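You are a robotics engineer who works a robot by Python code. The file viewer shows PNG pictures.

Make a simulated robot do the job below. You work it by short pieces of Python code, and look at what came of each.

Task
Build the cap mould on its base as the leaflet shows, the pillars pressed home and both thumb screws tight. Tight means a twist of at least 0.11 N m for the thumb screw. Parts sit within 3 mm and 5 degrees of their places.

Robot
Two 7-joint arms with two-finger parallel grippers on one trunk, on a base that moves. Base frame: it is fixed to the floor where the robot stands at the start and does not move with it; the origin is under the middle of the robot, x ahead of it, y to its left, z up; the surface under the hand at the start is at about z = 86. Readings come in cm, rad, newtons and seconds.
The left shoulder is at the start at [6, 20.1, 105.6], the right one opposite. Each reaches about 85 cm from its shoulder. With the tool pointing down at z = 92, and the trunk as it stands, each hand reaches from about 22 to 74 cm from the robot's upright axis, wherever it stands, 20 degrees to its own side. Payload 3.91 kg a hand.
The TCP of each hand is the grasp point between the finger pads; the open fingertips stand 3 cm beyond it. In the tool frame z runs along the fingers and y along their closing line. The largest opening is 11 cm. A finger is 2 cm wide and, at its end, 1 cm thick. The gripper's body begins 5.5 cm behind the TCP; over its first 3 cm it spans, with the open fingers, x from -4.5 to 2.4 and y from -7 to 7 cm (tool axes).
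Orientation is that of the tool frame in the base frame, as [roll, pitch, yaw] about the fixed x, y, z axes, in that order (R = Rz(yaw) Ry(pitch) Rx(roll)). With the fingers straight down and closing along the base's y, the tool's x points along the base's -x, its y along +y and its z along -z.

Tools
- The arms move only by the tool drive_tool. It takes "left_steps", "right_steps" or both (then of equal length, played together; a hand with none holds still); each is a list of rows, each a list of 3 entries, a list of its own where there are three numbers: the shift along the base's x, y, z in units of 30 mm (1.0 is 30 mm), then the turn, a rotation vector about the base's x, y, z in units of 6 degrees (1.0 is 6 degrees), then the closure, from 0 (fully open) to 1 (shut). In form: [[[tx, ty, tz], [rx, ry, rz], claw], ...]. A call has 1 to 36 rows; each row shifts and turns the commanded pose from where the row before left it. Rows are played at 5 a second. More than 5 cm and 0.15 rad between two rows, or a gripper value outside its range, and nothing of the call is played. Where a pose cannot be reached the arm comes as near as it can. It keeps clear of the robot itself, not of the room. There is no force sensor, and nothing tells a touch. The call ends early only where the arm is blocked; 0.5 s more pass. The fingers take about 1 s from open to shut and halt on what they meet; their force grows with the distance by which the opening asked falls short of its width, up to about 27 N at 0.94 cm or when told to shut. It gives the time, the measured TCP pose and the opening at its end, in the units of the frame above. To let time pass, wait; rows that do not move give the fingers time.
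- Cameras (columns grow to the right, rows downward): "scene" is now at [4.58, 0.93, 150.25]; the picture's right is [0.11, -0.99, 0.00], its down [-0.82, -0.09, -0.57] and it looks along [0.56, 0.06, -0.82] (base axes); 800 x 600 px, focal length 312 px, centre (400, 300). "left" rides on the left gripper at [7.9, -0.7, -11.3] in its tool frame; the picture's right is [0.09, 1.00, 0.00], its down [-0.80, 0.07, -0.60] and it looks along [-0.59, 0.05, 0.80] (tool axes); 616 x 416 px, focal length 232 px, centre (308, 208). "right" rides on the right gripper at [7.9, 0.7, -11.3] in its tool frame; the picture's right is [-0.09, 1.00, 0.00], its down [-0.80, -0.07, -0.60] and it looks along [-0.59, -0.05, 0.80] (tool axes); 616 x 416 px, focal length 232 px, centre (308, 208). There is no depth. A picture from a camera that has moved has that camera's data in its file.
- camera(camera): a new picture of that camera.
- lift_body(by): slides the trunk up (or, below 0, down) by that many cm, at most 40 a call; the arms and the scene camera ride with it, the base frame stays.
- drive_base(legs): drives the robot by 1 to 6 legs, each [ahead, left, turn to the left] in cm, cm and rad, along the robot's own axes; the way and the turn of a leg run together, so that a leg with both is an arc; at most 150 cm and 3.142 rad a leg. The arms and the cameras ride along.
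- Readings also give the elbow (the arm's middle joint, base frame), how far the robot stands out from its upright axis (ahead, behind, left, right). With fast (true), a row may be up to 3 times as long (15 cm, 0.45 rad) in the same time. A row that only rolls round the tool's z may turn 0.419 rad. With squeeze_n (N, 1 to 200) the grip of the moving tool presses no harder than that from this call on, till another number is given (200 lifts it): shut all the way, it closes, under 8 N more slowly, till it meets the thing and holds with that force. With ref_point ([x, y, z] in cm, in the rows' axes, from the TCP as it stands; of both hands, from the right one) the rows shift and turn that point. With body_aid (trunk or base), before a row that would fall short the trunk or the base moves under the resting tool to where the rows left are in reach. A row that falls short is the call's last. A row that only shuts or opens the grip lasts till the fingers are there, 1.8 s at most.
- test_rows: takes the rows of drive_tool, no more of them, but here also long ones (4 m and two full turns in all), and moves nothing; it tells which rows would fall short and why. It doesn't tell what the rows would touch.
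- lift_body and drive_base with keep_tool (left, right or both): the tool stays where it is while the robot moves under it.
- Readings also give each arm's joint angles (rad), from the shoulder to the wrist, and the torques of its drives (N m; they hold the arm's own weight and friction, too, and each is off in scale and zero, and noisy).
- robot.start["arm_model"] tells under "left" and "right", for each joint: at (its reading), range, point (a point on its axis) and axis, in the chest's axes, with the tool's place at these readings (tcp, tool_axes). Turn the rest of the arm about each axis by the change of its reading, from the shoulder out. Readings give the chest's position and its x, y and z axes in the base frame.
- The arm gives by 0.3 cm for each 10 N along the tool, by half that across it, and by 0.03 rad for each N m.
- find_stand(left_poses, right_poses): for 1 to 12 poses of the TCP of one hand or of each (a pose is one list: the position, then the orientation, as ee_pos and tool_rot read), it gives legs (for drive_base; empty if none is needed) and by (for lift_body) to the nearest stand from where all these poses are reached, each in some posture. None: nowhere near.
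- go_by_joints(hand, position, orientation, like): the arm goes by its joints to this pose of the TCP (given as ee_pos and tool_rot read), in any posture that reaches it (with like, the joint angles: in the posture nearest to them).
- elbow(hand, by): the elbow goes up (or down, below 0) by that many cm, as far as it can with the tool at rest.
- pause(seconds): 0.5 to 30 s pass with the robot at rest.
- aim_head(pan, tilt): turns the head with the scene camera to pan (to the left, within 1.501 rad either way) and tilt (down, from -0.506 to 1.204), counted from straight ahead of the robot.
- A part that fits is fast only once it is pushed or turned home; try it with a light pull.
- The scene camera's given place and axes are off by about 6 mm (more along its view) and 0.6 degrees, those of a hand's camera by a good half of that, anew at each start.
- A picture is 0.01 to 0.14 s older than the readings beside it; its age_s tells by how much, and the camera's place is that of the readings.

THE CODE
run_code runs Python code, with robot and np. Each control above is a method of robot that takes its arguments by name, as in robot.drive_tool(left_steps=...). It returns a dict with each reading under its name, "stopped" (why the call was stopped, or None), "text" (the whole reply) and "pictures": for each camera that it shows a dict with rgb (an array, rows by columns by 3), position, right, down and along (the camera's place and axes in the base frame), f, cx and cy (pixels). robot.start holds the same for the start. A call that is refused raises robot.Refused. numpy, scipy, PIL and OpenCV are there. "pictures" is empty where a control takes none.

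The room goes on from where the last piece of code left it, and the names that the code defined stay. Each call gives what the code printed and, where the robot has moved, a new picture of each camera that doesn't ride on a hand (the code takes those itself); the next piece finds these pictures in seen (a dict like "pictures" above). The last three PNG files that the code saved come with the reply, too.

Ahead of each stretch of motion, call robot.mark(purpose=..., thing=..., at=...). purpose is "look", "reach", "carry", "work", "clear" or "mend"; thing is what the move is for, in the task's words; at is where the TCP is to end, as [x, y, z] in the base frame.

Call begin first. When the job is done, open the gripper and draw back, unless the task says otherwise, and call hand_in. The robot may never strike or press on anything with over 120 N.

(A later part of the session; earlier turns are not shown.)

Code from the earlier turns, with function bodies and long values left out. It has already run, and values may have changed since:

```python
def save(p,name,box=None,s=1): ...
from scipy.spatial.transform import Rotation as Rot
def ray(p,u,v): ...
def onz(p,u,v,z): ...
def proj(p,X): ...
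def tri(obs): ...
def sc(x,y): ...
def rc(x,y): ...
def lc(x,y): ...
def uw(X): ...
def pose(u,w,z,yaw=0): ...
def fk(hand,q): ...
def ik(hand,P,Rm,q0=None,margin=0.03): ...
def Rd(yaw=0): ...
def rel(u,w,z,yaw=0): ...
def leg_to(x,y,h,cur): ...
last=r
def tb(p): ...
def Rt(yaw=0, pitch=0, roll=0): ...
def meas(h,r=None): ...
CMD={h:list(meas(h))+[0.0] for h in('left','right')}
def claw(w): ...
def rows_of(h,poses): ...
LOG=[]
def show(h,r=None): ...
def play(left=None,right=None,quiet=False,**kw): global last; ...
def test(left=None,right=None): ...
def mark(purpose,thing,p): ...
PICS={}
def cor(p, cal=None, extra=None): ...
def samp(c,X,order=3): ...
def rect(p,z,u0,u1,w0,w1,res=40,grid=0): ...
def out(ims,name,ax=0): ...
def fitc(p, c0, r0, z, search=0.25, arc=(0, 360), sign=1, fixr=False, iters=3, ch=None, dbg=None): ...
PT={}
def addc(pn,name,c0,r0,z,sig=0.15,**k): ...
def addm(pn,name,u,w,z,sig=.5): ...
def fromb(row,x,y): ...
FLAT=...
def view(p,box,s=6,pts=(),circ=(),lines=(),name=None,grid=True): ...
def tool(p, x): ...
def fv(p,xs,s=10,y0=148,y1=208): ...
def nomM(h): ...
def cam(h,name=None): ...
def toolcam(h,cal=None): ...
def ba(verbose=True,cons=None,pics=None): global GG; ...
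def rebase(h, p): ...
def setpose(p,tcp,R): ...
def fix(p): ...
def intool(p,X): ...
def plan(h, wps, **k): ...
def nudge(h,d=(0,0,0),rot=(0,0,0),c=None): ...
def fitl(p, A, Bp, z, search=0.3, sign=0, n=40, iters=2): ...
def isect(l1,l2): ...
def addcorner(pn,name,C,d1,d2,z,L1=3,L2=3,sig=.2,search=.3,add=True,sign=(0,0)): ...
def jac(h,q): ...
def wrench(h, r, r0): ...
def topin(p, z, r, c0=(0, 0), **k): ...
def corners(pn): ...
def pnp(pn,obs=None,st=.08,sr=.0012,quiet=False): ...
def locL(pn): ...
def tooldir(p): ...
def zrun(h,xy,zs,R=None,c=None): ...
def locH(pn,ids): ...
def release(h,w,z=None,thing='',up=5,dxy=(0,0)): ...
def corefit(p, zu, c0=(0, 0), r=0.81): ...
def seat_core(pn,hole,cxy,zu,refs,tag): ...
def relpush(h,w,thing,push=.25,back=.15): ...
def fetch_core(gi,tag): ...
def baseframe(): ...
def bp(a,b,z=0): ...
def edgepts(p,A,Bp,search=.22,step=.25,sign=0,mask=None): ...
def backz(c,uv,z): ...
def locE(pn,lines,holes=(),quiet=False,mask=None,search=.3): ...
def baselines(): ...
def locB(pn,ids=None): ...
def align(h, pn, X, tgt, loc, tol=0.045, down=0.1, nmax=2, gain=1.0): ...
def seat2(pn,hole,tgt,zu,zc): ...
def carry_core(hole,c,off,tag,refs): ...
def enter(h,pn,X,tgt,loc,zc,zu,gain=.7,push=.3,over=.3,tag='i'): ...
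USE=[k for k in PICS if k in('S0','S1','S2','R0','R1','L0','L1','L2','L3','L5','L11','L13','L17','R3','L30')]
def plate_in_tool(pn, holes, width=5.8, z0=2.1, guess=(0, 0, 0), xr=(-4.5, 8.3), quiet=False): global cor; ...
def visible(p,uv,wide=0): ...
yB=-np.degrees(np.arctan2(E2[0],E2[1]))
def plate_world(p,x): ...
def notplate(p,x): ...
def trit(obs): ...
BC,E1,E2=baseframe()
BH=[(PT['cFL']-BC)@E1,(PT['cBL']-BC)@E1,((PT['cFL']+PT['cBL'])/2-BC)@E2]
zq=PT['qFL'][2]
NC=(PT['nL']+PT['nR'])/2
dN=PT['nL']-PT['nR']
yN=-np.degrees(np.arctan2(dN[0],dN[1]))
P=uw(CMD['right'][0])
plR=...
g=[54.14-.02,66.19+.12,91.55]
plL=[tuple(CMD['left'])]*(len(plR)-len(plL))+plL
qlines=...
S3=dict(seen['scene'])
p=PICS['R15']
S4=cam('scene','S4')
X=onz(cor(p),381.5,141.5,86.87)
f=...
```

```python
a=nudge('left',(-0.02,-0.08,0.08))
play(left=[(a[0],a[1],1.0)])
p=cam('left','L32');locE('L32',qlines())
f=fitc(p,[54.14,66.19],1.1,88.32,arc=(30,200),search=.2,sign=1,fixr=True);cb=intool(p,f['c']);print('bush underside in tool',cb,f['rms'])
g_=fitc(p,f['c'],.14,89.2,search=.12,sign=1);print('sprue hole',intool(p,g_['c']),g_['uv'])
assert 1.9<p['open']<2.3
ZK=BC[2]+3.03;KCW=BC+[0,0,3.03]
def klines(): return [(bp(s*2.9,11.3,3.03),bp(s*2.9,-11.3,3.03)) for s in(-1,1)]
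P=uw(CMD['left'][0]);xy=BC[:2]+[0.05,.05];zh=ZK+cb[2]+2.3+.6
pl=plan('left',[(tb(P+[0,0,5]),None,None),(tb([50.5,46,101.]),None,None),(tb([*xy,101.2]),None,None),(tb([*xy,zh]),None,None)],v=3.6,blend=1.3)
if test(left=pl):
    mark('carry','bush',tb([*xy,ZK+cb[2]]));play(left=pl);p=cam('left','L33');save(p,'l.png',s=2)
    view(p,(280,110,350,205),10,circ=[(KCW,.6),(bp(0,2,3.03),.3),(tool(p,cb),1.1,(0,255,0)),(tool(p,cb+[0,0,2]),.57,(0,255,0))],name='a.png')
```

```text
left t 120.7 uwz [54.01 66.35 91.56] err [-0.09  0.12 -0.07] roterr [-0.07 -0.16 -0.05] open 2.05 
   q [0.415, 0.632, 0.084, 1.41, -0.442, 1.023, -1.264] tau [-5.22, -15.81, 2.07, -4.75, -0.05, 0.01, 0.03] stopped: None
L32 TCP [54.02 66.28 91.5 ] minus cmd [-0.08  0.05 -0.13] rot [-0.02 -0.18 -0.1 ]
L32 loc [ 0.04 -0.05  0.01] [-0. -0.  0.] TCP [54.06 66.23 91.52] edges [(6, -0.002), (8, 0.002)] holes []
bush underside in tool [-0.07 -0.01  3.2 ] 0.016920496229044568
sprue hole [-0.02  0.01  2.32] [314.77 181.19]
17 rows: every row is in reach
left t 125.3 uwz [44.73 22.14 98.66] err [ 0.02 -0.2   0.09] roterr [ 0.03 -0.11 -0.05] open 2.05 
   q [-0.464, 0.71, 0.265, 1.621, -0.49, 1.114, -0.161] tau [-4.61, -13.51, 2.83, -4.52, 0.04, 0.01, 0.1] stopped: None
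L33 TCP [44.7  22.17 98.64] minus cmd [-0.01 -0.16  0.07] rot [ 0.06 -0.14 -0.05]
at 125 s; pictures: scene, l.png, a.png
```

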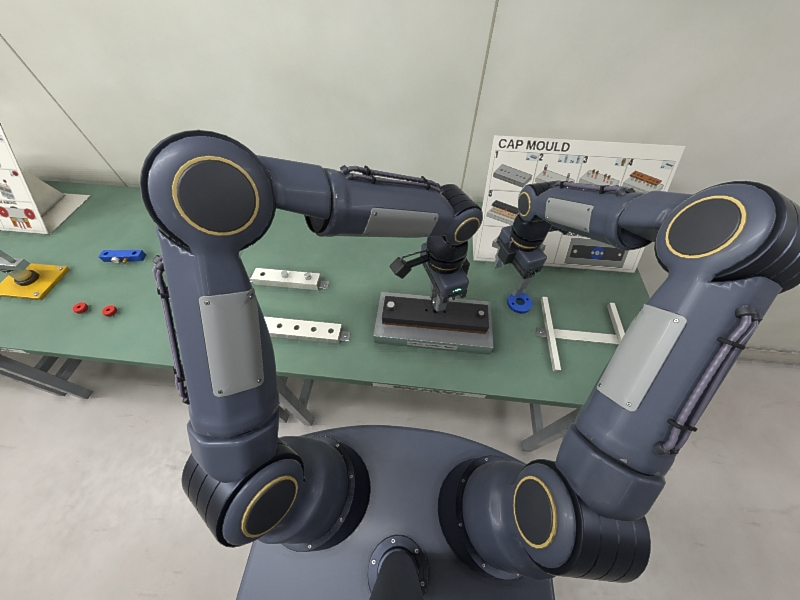

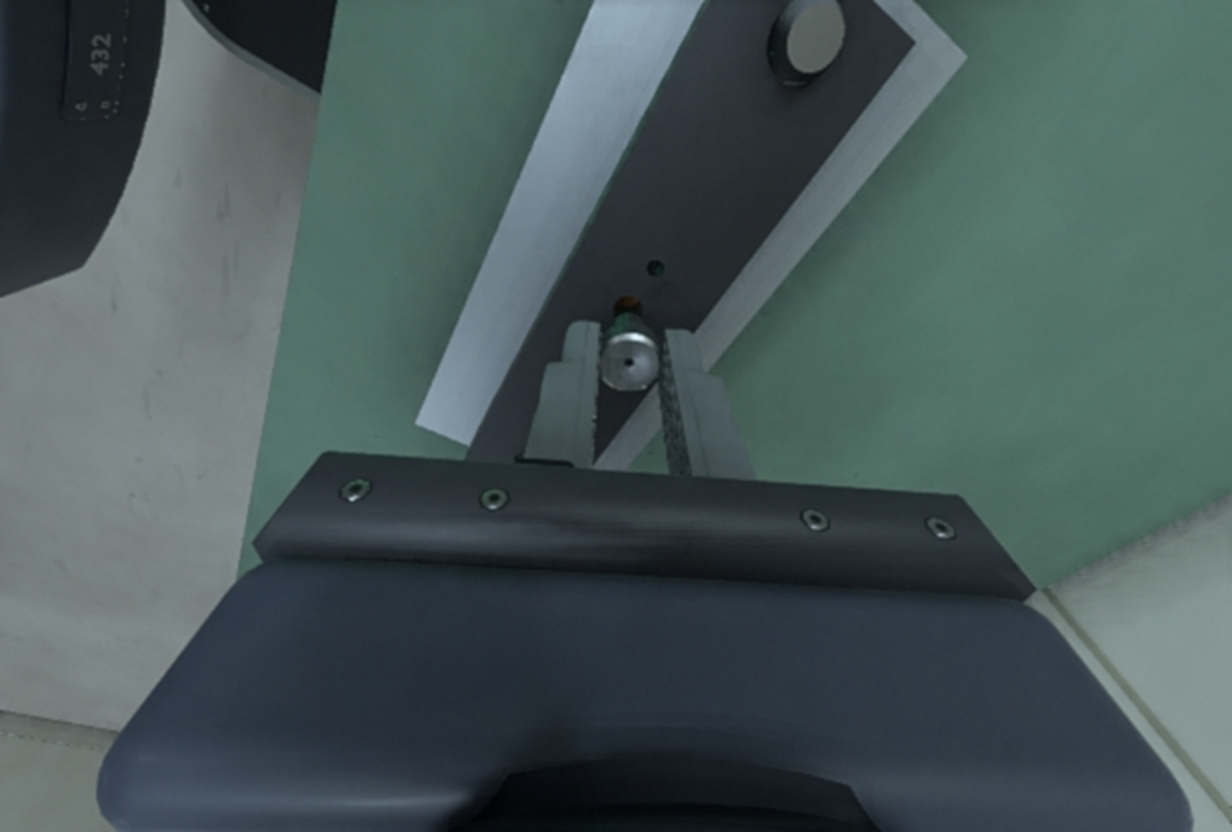

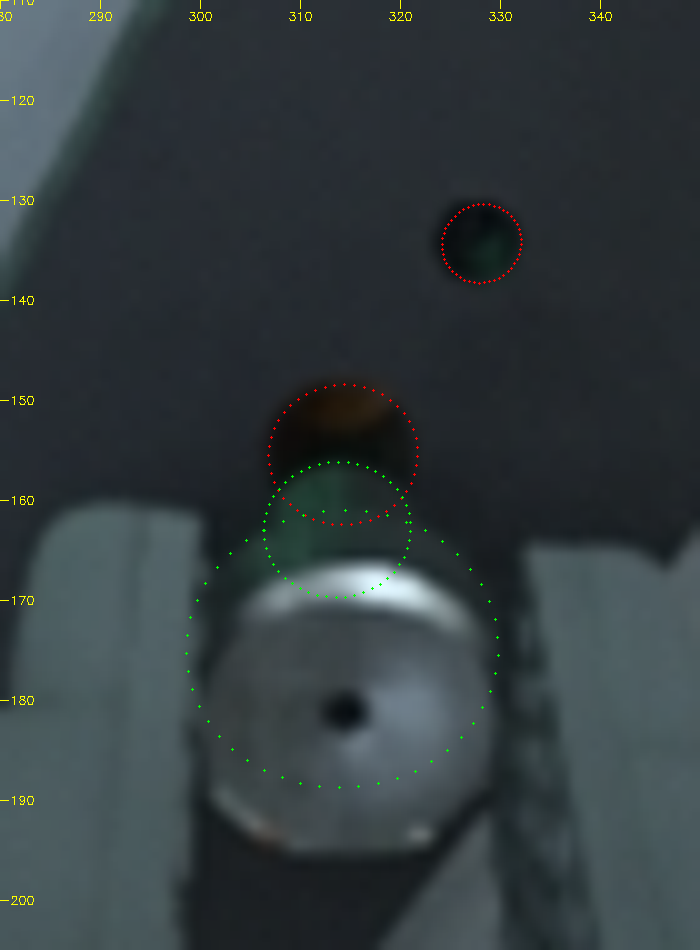

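```python
def outside(p):
    def m(base,uv):
        Y=backz(cor(p),uv,ZK)-BC;return (np.abs(Y@E1)>3.2)|(np.abs(Y@E2)>11.9)
    return m
def locM(pn,quiet=False): locE(pn,baselines(),mask=outside(PICS[pn]),quiet=quiet)
locM('L33');p=PICS['L33']
f=fitc(p,bp(0,2),.3,ZK,search=.15);print('left screw hole',f['c']-bp(0,2,3.03),f['r'],f['rms'])
f2=fitc(p,BC,.6,ZK,search=.15,arc=(60,170),fixr=True);print('centre',f2['c']-KCW,f2['rms'])
for A,Bp in klines():
    uv=edgepts(p,A,Bp,.2,sign=0);print(len(uv),np.median((backz(cor(p),uv,ZK)-BC)@E1))
ft=fitc(p,PT['h0'],.74,93.5,search=.2,sign=-1,arc=(200,340),fixr=True);print('pillar top',ft['c']-PT['h0'])
KOFF=f['c']-bp(0,2,3.03);KC0=KCW+KOFF;KL=bp(0,2,3.03)+KOFF;KR=bp(0,-2,3.03)+KOFF
print('hole in tool',intool(p,KC0))
tg=np.array([-.05,0.0])
e=intool(p,KC0);d=tooldir(p)@[e[0]-tg[0],e[1]-tg[1],0]
play(left=[nudge('left',(d[0]*.5,d[1]*.5,-.3)),nudge('left',(d[0],d[1],-.6))],quiet=True)
p=cam('left','L34');locM('L34');print('hole in tool',intool(p,KC0))
view(p,(290,130,340,200),12,circ=[(KC0,.6),(KL,.3)],name='a.png');
```

```text
L33 loc [ 0.03 -0.03  0.04] [ 0.03 -0.03 -0.07] TCP [44.73 22.14 98.67] edges [(80, 0.003), (52, -0.003), (9, 0.0), (11, -0.005)] holes []
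left screw hole [ 0.   -0.04  0.  ] 0.3194309729675446 0.006583119765893569
centre [-0.   -0.04  0.  ] 0.011406564109419315
75 -3.0425628739250654
38 2.8809774177333813
pillar top [ 0.01 -0.04  4.06]
hole in tool [0.14 0.01 6.21]
L34 TCP [44.7  22.36 98.01] minus cmd [ 0.06 -0.15  0.05] rot [ 0.02 -0.12 -0.06]
L34 loc [ 0.03 -0.06 -0.03] [ 0.08 -0.02 -0.06] TCP [44.73 22.32 97.97] edges [(80, 0.003), (52, -0.003), (9, 0.001), (10, -0.001)] holes []
hole in tool [-0.03 -0.06  5.51]
at 126 s; pictures: scene, a.png
```

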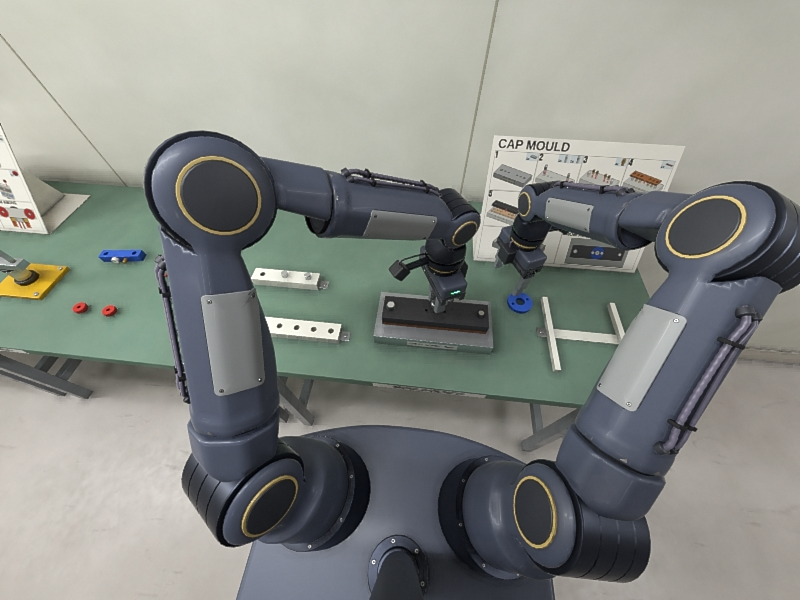

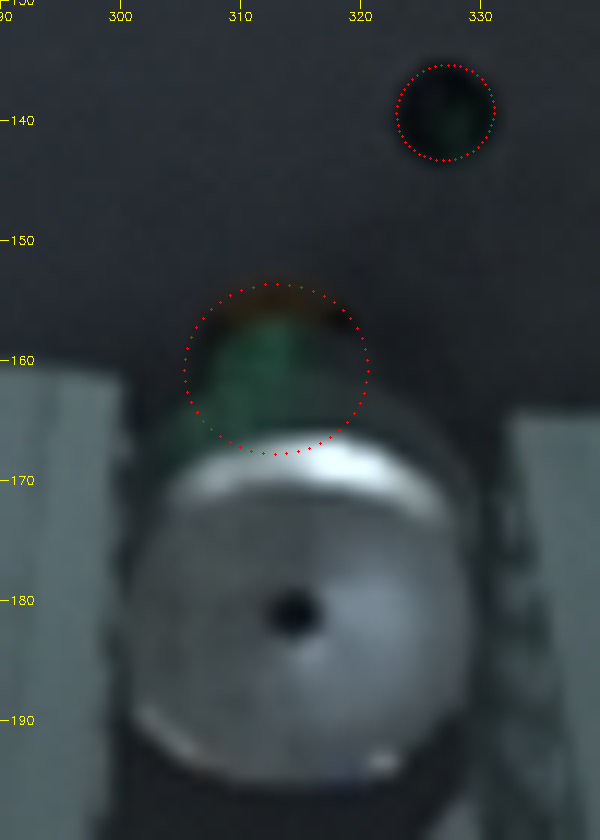

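```python
pn,ok=enter('left','L34',KC0,tg,locM,5.13,3.2,gain=.9,push=.35);print(ok)
view(PICS[pn],(280,130,350,205),10,circ=[(KC0,1.1 if ok else .6),(KL,.3)],name='a.png');
```

```text
L34i TCP [44.51 22.33 97.15] minus cmd [-0.06 -0.17 -0.09] rot [-0.01 -0.14 -0.07]
L34i loc [ 0.1  -0.01 -0.02] [ 0.01 -0.   -0.01] TCP [44.62 22.32 97.13] edges [(80, -0.001), (52, -0.0), (9, -0.0)] holes []
  entry [-0.07  0.03  4.66] [-1.1   0.99  1.02]
L34is TCP [44.61 22.35 95.7 ] minus cmd [ 0.03 -0.16  0.34] rot [-0.1  -0.25 -0.1 ]
L34is loc [ 0.   -0.01 -0.03] [0.01 0.   0.01] TCP [44.61 22.34 95.67] edges [(76, 0.001), (53, -0.0), (4, -0.0)] holes []
  seated [-0.09  0.02  3.2 ] [-2.72  1.08 11.12]
True
at 128 s; pictures: scene, a.png
```

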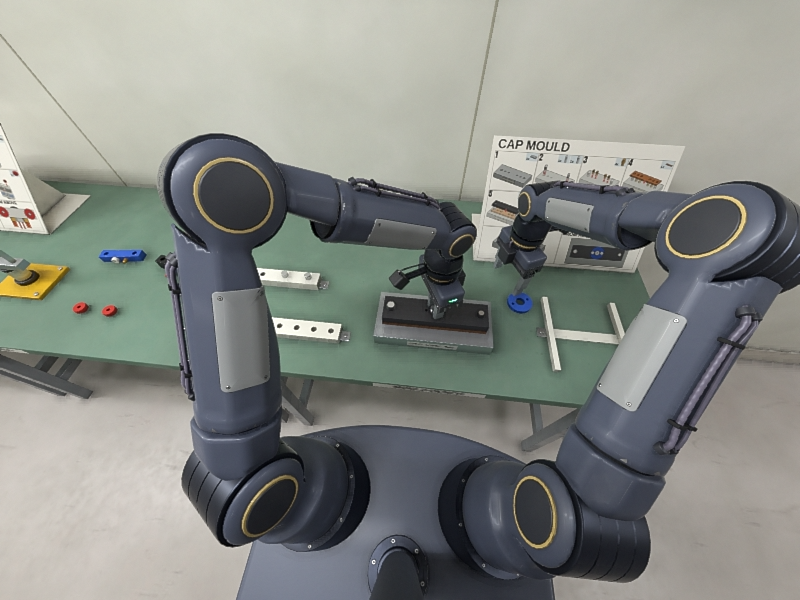

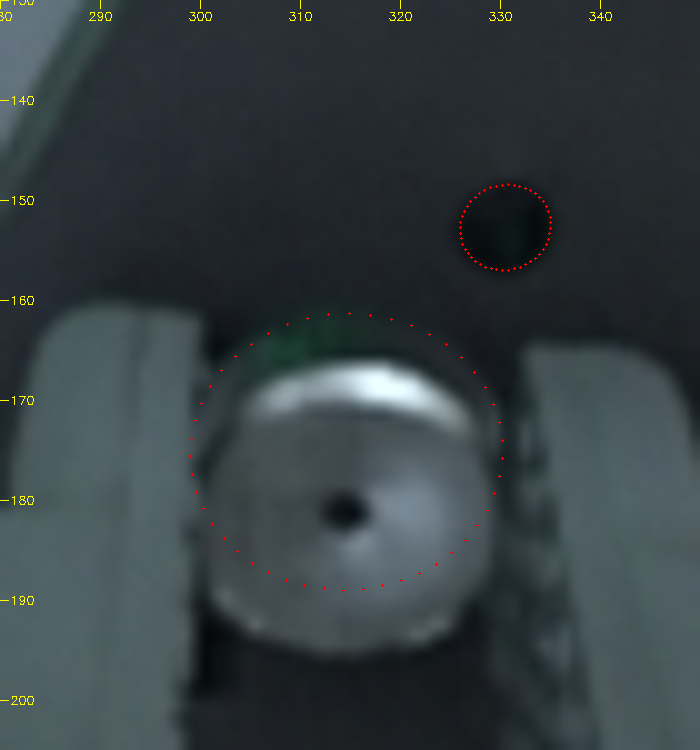

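```python
relpush('left',3.2,'bush',push=0,back=.3)
f=fitc(PICS['R15'],[53.12,1.36],1.12,86.87,search=.15,sign=0);fh=fitc(PICS['R15'],[53.93,-.48],.33,86.87,search=.15);dN=f['c']-fh['c'];yN=-np.degrees(np.arctan2(dN[0],dN[1]));print(f['c'],fh['c'],2*fh['r'],np.linalg.norm(dN),yN)
NC=f['c']
P=uw(CMD['left'][0]);SC1=np.array([54.07,60.19]);SC2=np.array([54.0,54.19])
plL=plan('left',[(tb([P[0],P[1],100.]),None,None),(tb([52,48,99.5]),Rt(5),None),(tb([*SC2,96.5]),Rt(20),None)],v=3.4,blend=1.3)
g=[NC[0]-.07,NC[1]+.05,89.2]
plR=plan('right',[(tb([g[0],g[1],92.2]),Rt(90+yN),None),(tb(g),None,None)],v=1.6,blend=.8)
plR=[tuple(CMD['right'])]*(len(plL)-len(plR))+plR
if test(left=plL,right=plR):
    mark('reach','ring (right hand; the left moves on to a thumb screw)',tb(g));play(left=plL,right=plR)
    p=cam('right','R16');save(p,'r.png',s=2)
    p=cam('left','L35');save(p,'l.png',s=2)
```

```text
[53.12  1.36 86.87] [53.93 -0.47 86.87] 0.6726556140467218 2.003652120004512 23.807721910638392
15 rows: every row is in reach
left t 132.9 uwz [53.99 54.15 96.41] err [-0.01 -0.04 -0.09] roterr [ 0.15  0.36 -0.18] open 3.15 
   q [-0.035, 0.555, -0.173, 1.531, -0.3, 1.045, 0.387] tau [-5.11, -13.75, 1.32, -4.81, -0.11, -0.06, 0.06] stopped: None
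right t 132.9 uwz [52.9   1.54 89.03] err [-0.15  0.13 -0.17] roterr [ 0.22 -0.07  0.26] open 8.0 
   q [0.093, 0.67, 0.049, 1.646, -0.501, 0.869, -1.714] tau [-5.02, -12.77, 2.42, -4.95, 0.06, 0.08, -0.14] stopped: None
R16 TCP [52.93  1.54 89.08] minus cmd [-0.11  0.13 -0.12] rot [ 0.22 -0.02  0.23]
L35 TCP [54.02 54.16 96.37] minus cmd [ 0.02 -0.03 -0.13] rot [ 0.11  0.37 -0.28]
at 133 s; pictures: scene, r.png, l.png
```

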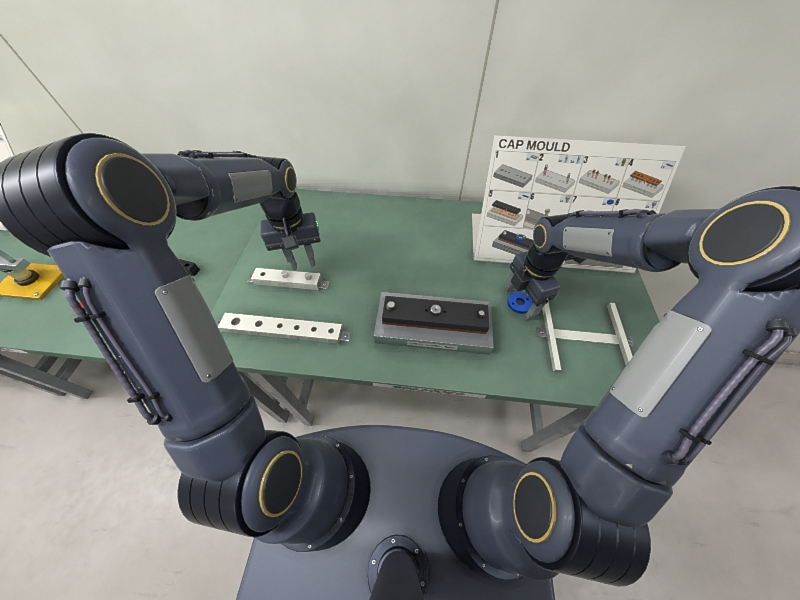

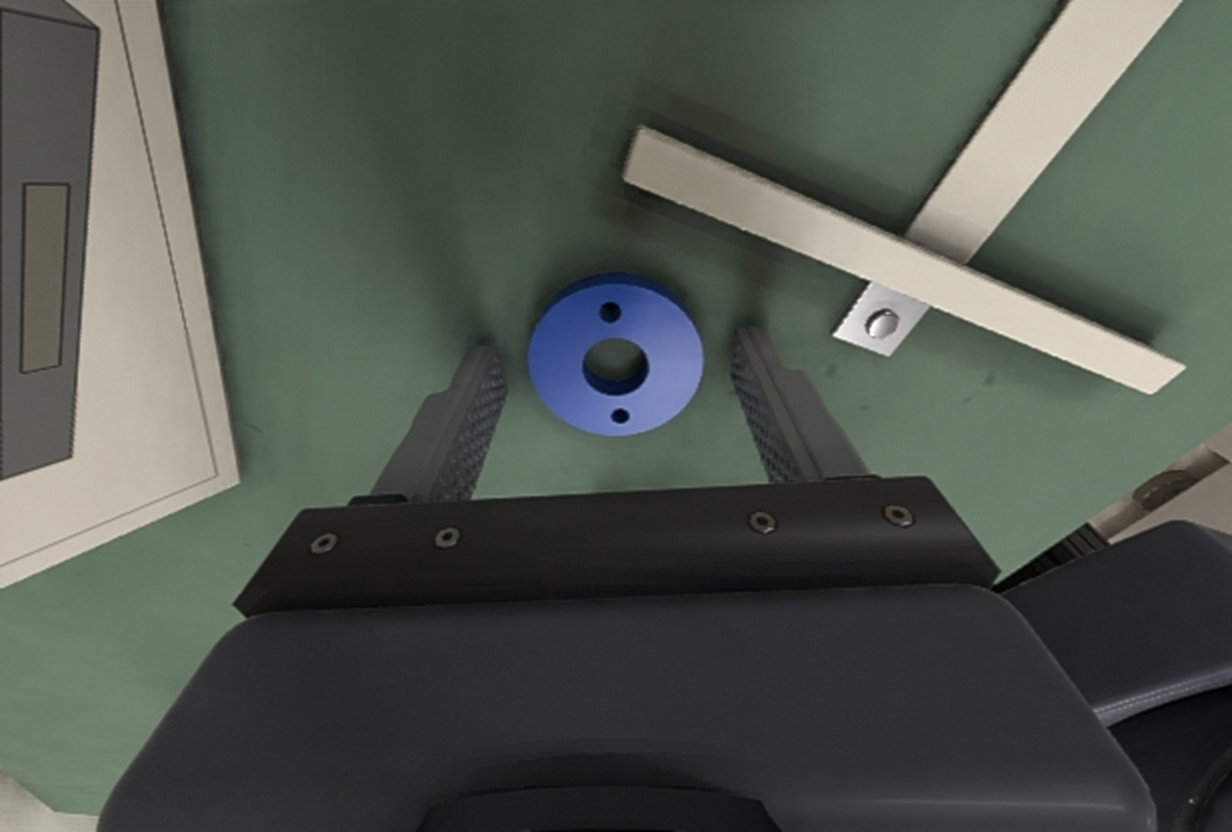

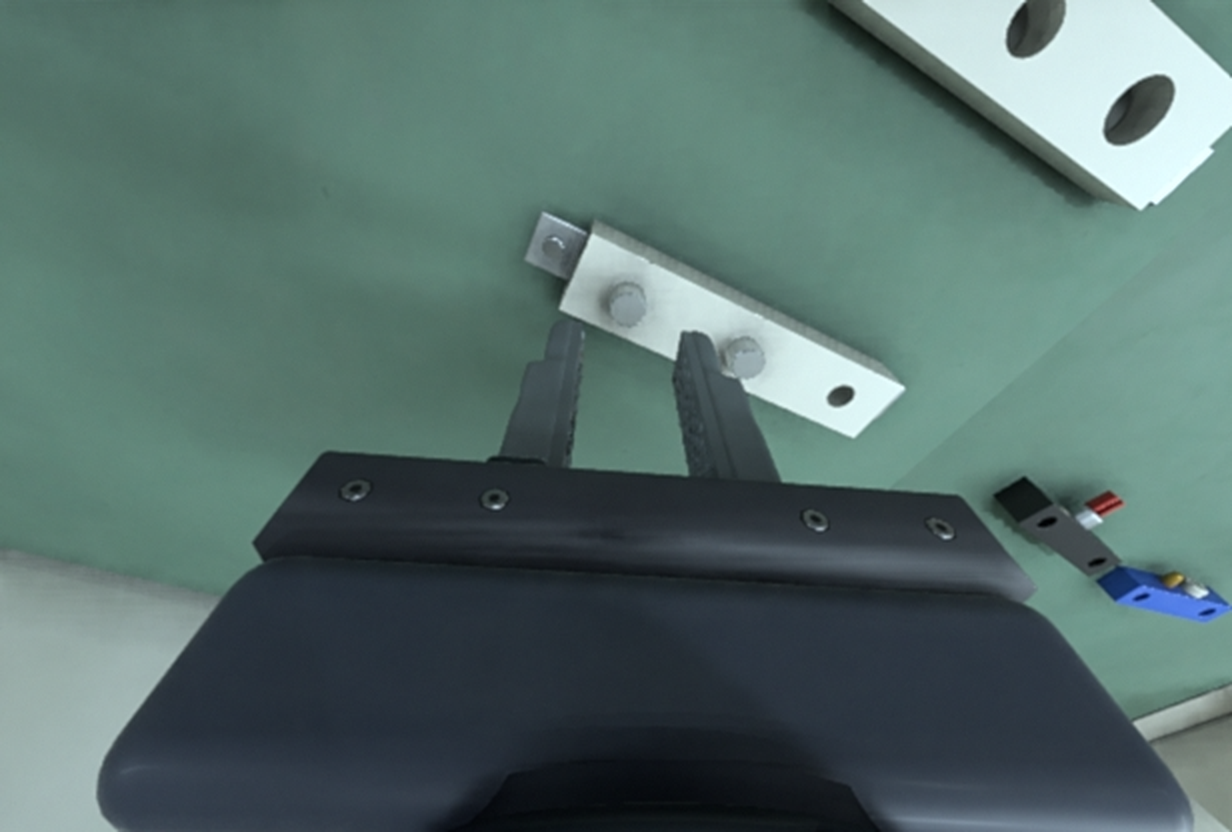

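```python
def intoolframe(p,fn):
    # run fn with cor() giving the camera in a z-up tool frame (x, -y, -z)
    global cor
    tc=toolcam(p['cam']);F=np.diag([1,-1,-1.]);c=dict(tc,rgb=p['rgb'],position=F@tc['position'],right=F@tc['right'],down=F@tc['down'],along=F@tc['along'])
    _c=cor;cor=lambda *a,**k:c
    try: return fn(c)
    finally: cor=_c
def ring_in_tool(pn,x0=0.,z0=2.2,ang=0.):
    p=PICS[pn]
    def fn(c):
        z=z0;cx,cy=x0,0.
        for it in range(3):
            A=fitc(p,[cx+2*np.cos(ang),cy+2*np.sin(ang)],.335,-z,search=.2,sign=1);Bq=fitc(p,[cx-2*np.cos(ang),cy-2*np.sin(ang)],.335,-z,search=.2,sign=1)
            O=fitc(p,[cx,cy],2.9,-z,search=.2,sign=0,arc=(110,250)) 
            d=np.linalg.norm(A['c']-Bq['c']);m=(A['c']+Bq['c'])/2;h=c['position'][2]+z;k=4.0/d
            z=h*k-c['position'][2];cx,cy=(c['position']+(m-c['position'])*k)[:2]
        a=np.degrees(np.arctan2(-(A['c']-Bq['c'])[1],(A['c']-Bq['c'])[0]))
        I=fitc(p,[cx,cy],1.12,-z,search=.15,sign=0)
        print(pn,'ring in tool',np.array([cx,-cy,z]),'angle %.2f'%a,'inner',I['c']*[1,-1,-1],round(2*I['r'],3),'outer',O['c']*[1,-1,-1],round(2*O['r'],3))
        return np.array([cx,-cy,z]),a
    return intoolframe(p,fn)
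xn,an=ring_in_tool('R16',.2,2.2)
print(tool(PICS['R16'],xn))
```

```text
R16 ring in tool [0.22 0.01 2.16] angle -0.15 inner [0.23 0.   2.16] 2.228 outer [0.22 0.01 2.16] 5.797
[53.02  1.35 86.91]
at 133 s; pictures: none, as the robot has not moved
```

```python
a=nudge('right',(0.09,-0.19,0.0),(-.15,0,0))
play(right=[a,(a[0],a[1],1.0)])
p=cam('right','R17');xn,an=ring_in_tool('R17',0,2.16);assert 5.5<p['open']<6
P=uw(CMD['right'][0]);xy=KC0[:2]+[0,0]
pl=plan('right',[(tb(P+[0,0,5]),None,None),(tb([51,6,99.]),None,None),(tb([*xy,99.6]),Rt(90+yB+an),None),(tb([*xy,97.3]),None,None)],v=3.,blend=1.2)
if test(right=pl):
    mark('carry','ring',tb([*xy,95.63]))
    r=play(right=pl)
    p=cam('right','R18');save(p,'r.png',s=2);xn,an=ring_in_tool('R18',xn[0],xn[2])
    view(p,(255,125,365,230),9,circ=[(KC0+[0,0,1.03],.95),(KR,.3),(KL,.3)],name='a.png')
```

```text
right t 134.3 uwz [53.16  1.28 89.04] err [ 0.03  0.06 -0.16] roterr [ 0.01  0.17 -0.08] open 5.64 
   q [0.089, 0.672, 0.044, 1.639, -0.503, 0.876, -1.709] tau [-4.91, -13.2, 2.47, -4.78, 0.02, -0.05, -0.21] stopped: None
R17 TCP [53.19  1.25 89.12] minus cmd [ 0.05  0.03 -0.08] rot [-0.02  0.15 -0.05]
R17 ring in tool [ 0.04 -0.    2.12] angle -0.45 inner [ 0.05 -0.01  2.12] 2.23 outer [ 0.04 -0.01  2.12] 5.806
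13 rows: every row is in reach
right t 137.7 uwz [44.8  22.11 97.33] err [ 0.14 -0.14  0.03] roterr [ 0.11 -0.04 -0.  ] open 5.64 
   q [-0.461, 0.586, 0.059, 1.777, -0.405, 0.993, -0.784] tau [-3.4, -10.4, 2.18, -5.5, 0.09, 0.07, -0.21] stopped: None
R18 TCP [44.86 22.15 97.33] minus cmd [ 0.2  -0.1   0.03] rot [ 0.09 -0.06 -0.02]
R18 ring in tool [ 0.03 -0.    2.12] angle -0.47 inner [ 0.04 -0.01  2.12] 2.238 outer [0.01 0.   2.12] 5.758
at 138 s; pictures: scene, r.png, a.png
```

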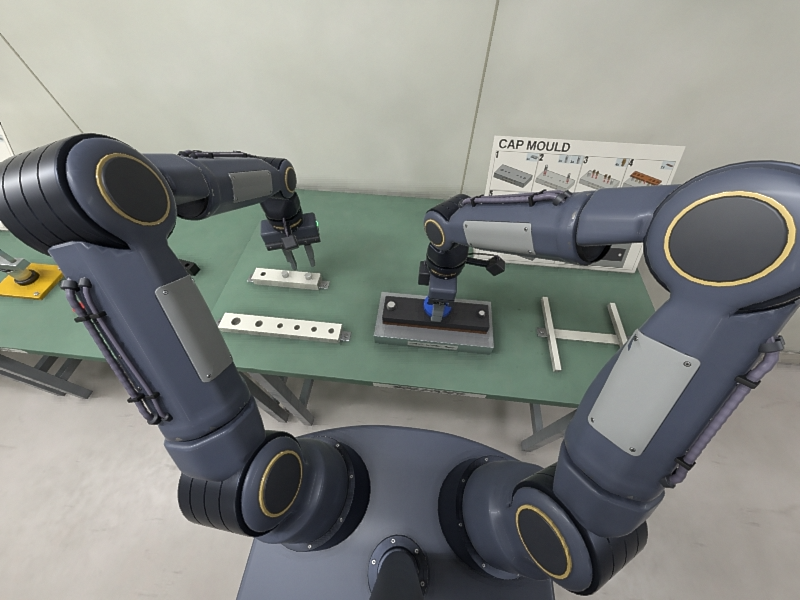

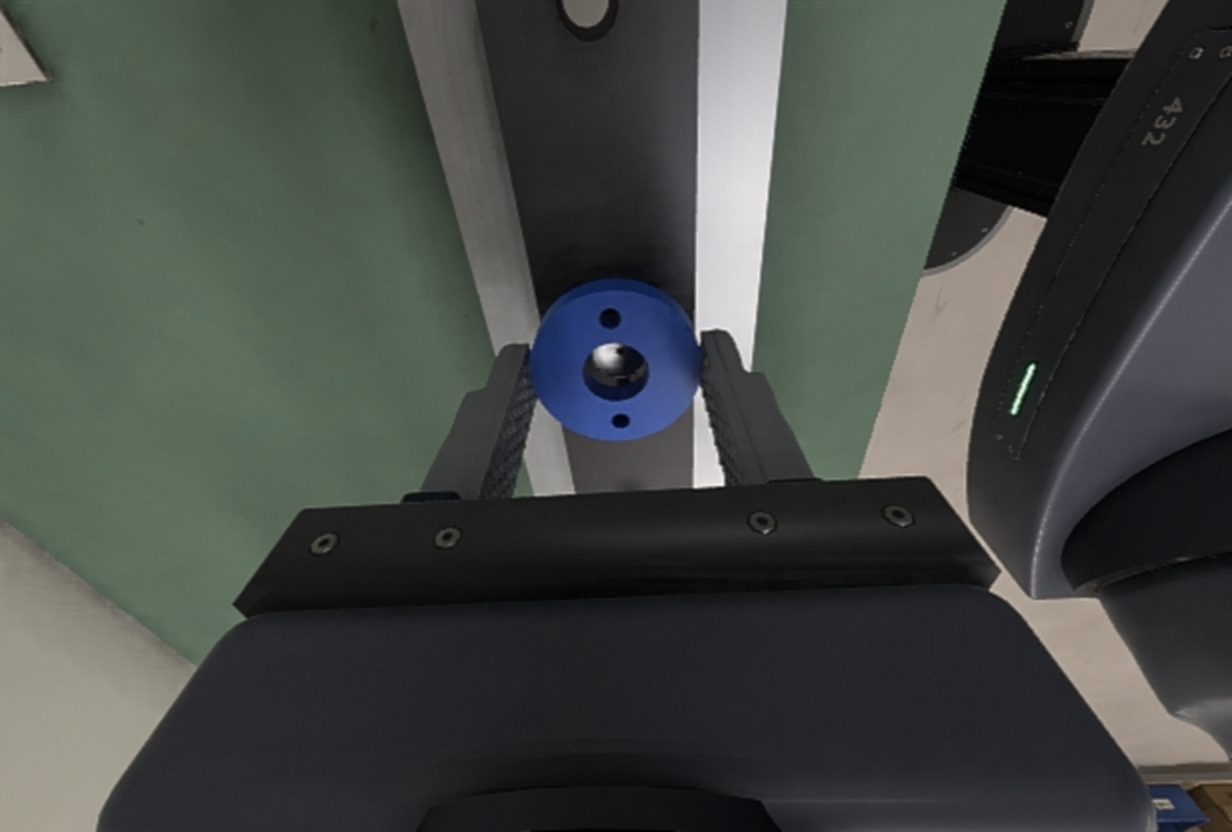

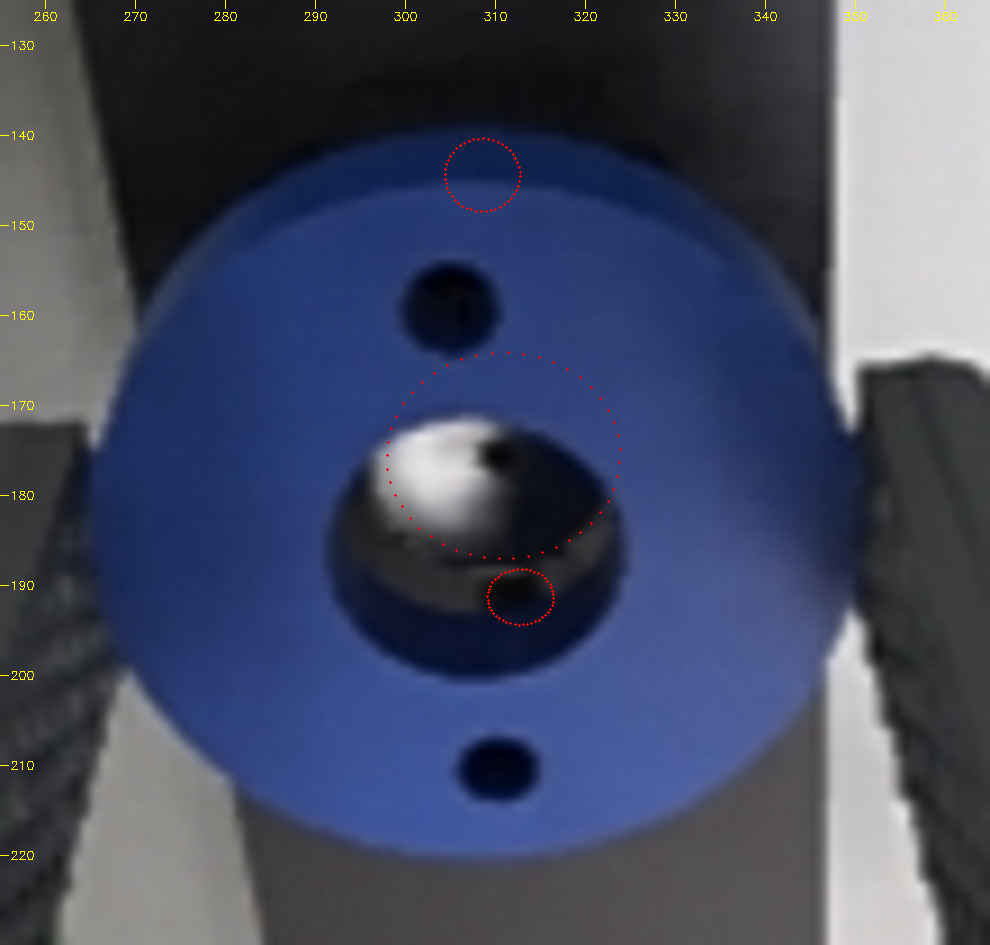

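```python
def locR(pn):
    p=PICS[pn];ctr=np.array([308,180])
    m0=outside(p)
    locE(pn,baselines()[:2],mask=lambda b,uv:m0(b,uv)&(np.linalg.norm(uv-ctr,axis=1)>52),quiet=True)
    f=fitc(p,PT['h5'],.54,93.5,search=.15,sign=-1,arc=(10,170),fixr=True);e=f['c']-PT['h5']
    p['extra'][1]-=e[1]
    print(pn,'loc',p['extra'][:3],'pillar',e[:2],round(f['rms'],3),'TCP',tool(p,[0,0,0]))
def ringstate(pn):
    p=PICS[pn];c=tool(p,xn);ax=tooldir(p)@[np.cos(np.radians(an)),np.sin(np.radians(an)),0]
    yaw=np.degrees(np.arctan2(-ax[0],-ax[1])-np.arctan2(E2[0],E2[1]));print('  ring minus bush',c-KC0,'needs yaw %.2f'%yaw,'tilt',np.degrees(tooldir(p)[:2,2]));return c-KC0,yaw
locR('R18');p=PICS['R18'];print('sprue',backz(cor(p),np.array([[310.0,175.4]]),ZK+.9)-KC0)
e,yaw=ringstate('R18')
play(right=[nudge('right',(-e[0]*.5,-e[1]*.5,-.2),(0,0,yaw*.5)),nudge('right',(-e[0],-e[1],-.4),(0,0,yaw))],quiet=True)
p=cam('right','R19');locR('R19');e,yaw=ringstate('R19')
view(p,(255,125,365,230),9,circ=[(KC0+[0,0,1.03],.95),(KC0+[0,0,.9],.14)],name='a.png');
```

```text
R18 loc [-0.09 -0.04 -0.03] pillar [0.01 0.04] 0.007 TCP [44.78 22.11 97.3 ]
sprue [[-0.01 -0.04  0.9 ]]
  ring minus bush [ 0.12 -0.17  2.71] needs yaw 0.02 tilt [0.05 0.09]
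R19 TCP [44.6  22.35 96.86] minus cmd [ 0.05 -0.07 -0.04] rot [ 0.12  0.01 -0.01]
R19 loc [-0.02 -0.1  -0.05] pillar [0.  0.1] 0.005 TCP [44.58 22.24 96.81]
  ring minus bush [-0.08 -0.03  2.22] needs yaw -0.03 tilt [-0.01  0.12]
at 138 s; pictures: scene, a.png
```

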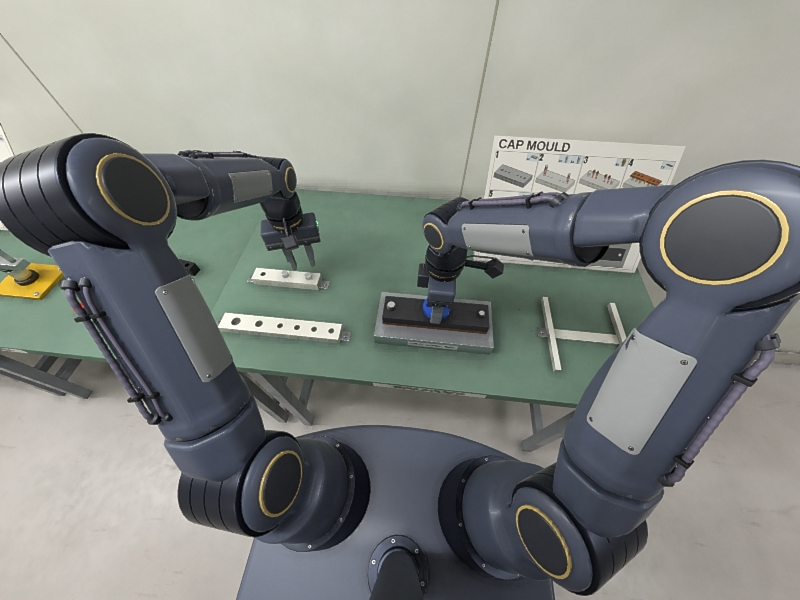

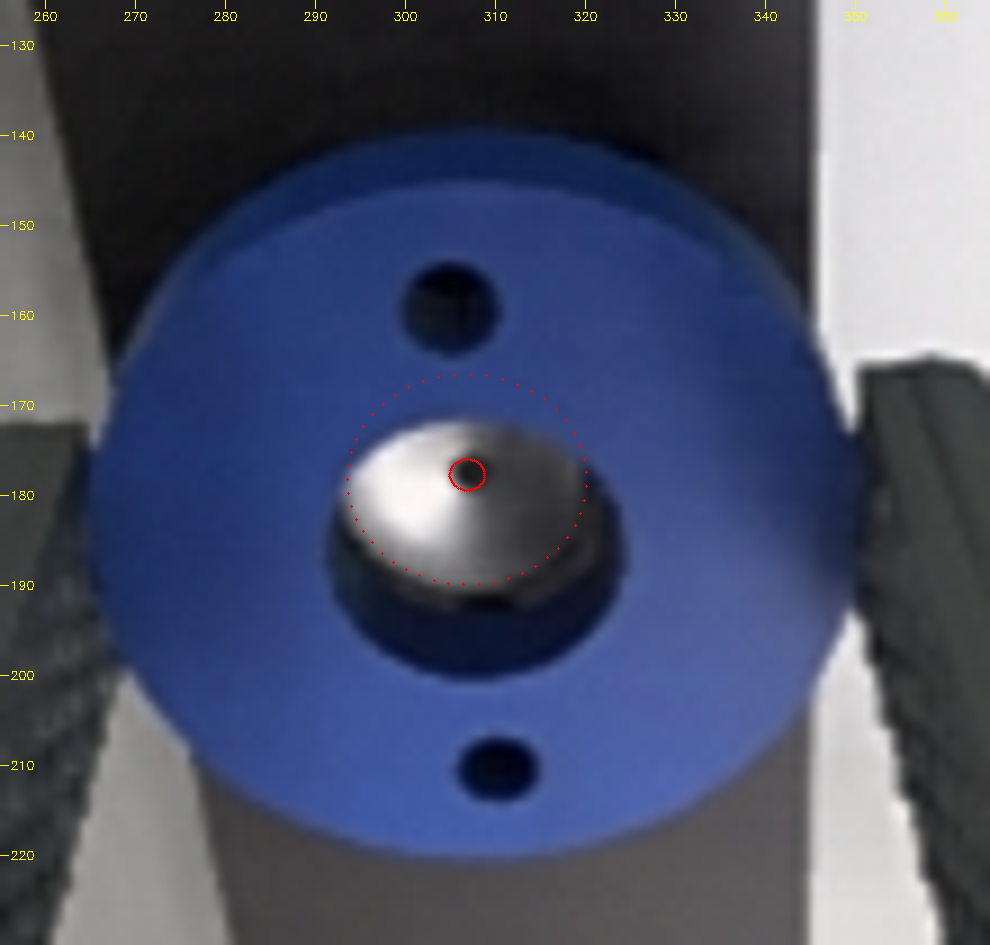

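```python
P=uw(CMD['right'][0]);xy=P[:2]+[.06,.01];z0=P[2]-e[2];r0=last
r=play(right=zrun('right',xy,z0+np.array([2.1,1.85,1.6])),quiet=True);print(wrench('right',r,r0)[:3])
p=cam('right','R20');locR('R20');e,yaw=ringstate('R20')
if e[2]<1.8:
    xy=xy-e[:2]*.5
    r=play(right=zrun('right',xy,z0+np.array([1.25,.98,.78])),quiet=True);print(wrench('right',r,r0)[:3])
    p=cam('right','R21');locR('R21');xn,an=ring_in_tool('R21',xn[0],xn[2]);e,yaw=ringstate('R21')
view(p,(255,125,365,230),9,circ=[(KR+[0,0,1],.33),(KL+[0,0,1],.33)],name='a.png');
```

```text
[ 1.39 -2.63  1.62]
R20 TCP [44.66 22.41 96.24] minus cmd [ 0.05 -0.02 -0.04] rot [-0.01 -0.09  0.01]
R20 loc [-0.04 -0.08  0.02] pillar [-0.    0.08] 0.004 TCP [44.62 22.33 96.26]
  ring minus bush [-0.04  0.05  1.67] needs yaw -0.04 tilt [ 0.08 -0.01]
[-0.96 -4.3   8.53]
R21 TCP [44.61 22.37 95.67] minus cmd [-0.01 -0.03  0.21] rot [-0.09  0.02 -0.01]
R21 loc [ 0.02 -0.03 -0.04] pillar [-0.    0.03] 0.004 TCP [44.63 22.34 95.63]
R21 ring in tool [ 0.04 -0.    2.12] angle -0.47 inner [ 0.07 -0.02  2.12] 1.999 outer [ 0.06 -0.01  2.12] 5.858
  ring minus bush [-0.03  0.06  1.04] needs yaw -0.04 tilt [-0.01 -0.09]
at 140 s; pictures: scene, a.png
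```

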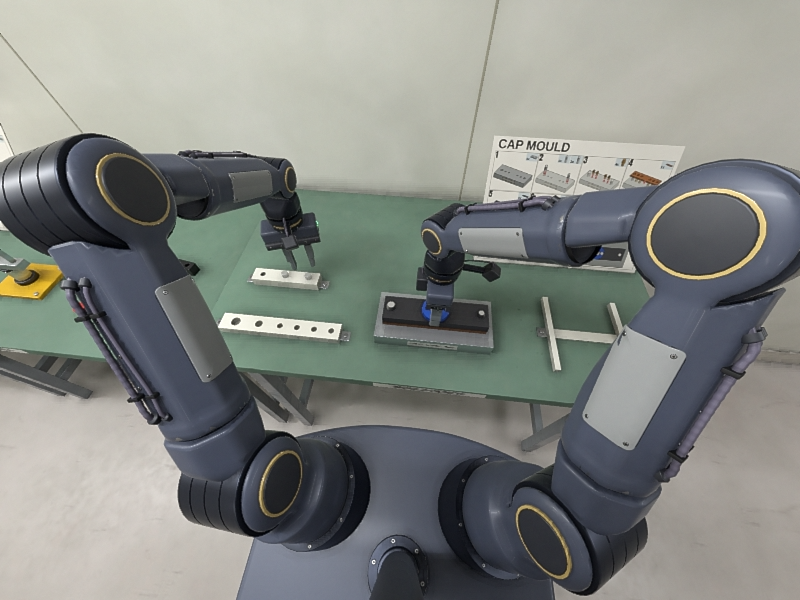

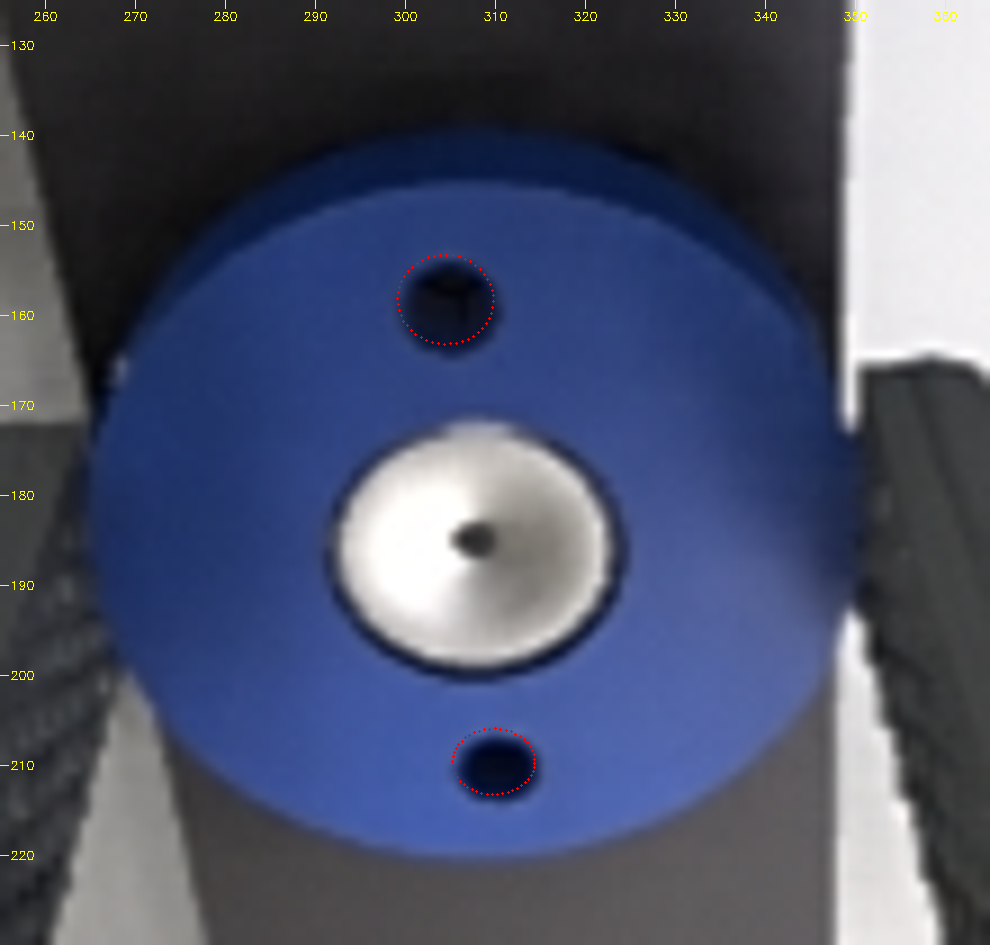

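```python
p=PICS['L35'];locE('L35',qlines())
def headfit(p,c0,ztop=None):
    zq=PT['qFL'][2]
    f=fitc(p,c0,.78,zq+1.45 if ztop is None else ztop,search=.2,sign=0);return f
for c0 in(SC2,SC1):
    for zt in(89.6,89.8,90.0):
        f=headfit(p,c0,zt);print(zt,f['c'],f['r'],f['rms'])
view(p,(285,125,395,200),12,circ=[(np.r_[SC2,88.32],.8),(np.r_[SC2,89.8],.75,(0,255,0)),(np.r_[SC1,88.32],.8),(np.r_[SC1,89.8],.75,(0,255,0))],name='b.png')
relpush('right',7.6,'ring',push=0,back=.2)
P=uw(CMD['right'][0])
plR=plan('right',[(tb([P[0],P[1],101.]),None,None),(tb([42,-10,103.]),None,None)],v=3.4,blend=1.5)
g=[SC2[0],SC2[1],91.62]
plL=plan('left',[(tb(g),Rot.from_rotvec(np.radians(tb([-.1,-.1,0]))).as_matrix()@CMD['left'][1],claw(2.8))],v=1.5)
plL=[tuple(CMD['left'])]*(len(plR)-len(plL))+plL
if test(left=plL,right=plR):
    mark('reach','thumb screw (left hand; the right draws back from the ring)',tb(g));play(left=plL,right=plR)
    p=cam('left','L36');locE('L36',qlines());print(intool(p,np.r_[SC2,88.32]))
    view(p,(270,130,360,210),12,circ=[(np.r_[SC2,88.32],.8),(np.r_[SC2,89.8],.75,(0,255,0))],name='a.png')
```

```text
L35 loc [ 0.   -0.1   0.03] [-0.   -0.    0.09] TCP [54.01 54.06 96.4 ] edges [(65, -0.004), (24, 0.005), (12, -0.002), (11, 0.005)] holes []
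89.6 [54.01 54.2  89.6 ] 0.7679345110273201 0.05105223919475249
89.8 [53.98 54.15 89.8 ] 0.7300418486481561 0.0366863722222871
90.0 [53.91 54.1  90.  ] 0.7217343258014215 0.03616327212778353
89.6 [54.12 60.23 89.6 ] 0.7197148882907218 0.03753408855289381
89.8 [54.04 60.12 89.8 ] 0.7104231274798173 0.03616705940774323
90.0 [53.98 60.01 90.  ] 0.7022001480123841 0.034132130837005836
14 rows: every row is in reach
left t 145.7 uwz [54.   53.94 91.52] err [ 0.   -0.25 -0.1 ] roterr [ 0.13 -0.07 -0.29] open 2.75 
   q [-0.007, 0.635, -0.182, 1.576, -0.305, 0.909, 0.396] tau [-5.32, -14.29, 1.25, -4.54, -0.05, -0.01, 0.06] stopped: None
right t 145.7 uwz [ 41.86 -10.03 102.73] err [-0.14 -0.03 -0.27] roterr [-0.17  0.09  0.04] open 7.56 
   q [0.117, 0.147, -0.155, 1.799, -0.351, 1.126, -1.684] tau [-2.66, -7.87, 2.04, -5.77, -0.02, 0.03, -0.14] stopped: None
L36 TCP [54.01 53.92 91.44] minus cmd [ 0.01 -0.27 -0.18] rot [ 0.13 -0.03 -0.32]
L36 loc [0.05 0.04 0.03] [-0.   -0.    0.03] TCP [54.06 53.96 91.48] edges [(52, 0.0), (15, -0.0), (7, 0.001)] holes []
[-0.01  0.24  3.16]
at 146 s; pictures: scene, b.png, a.png
```

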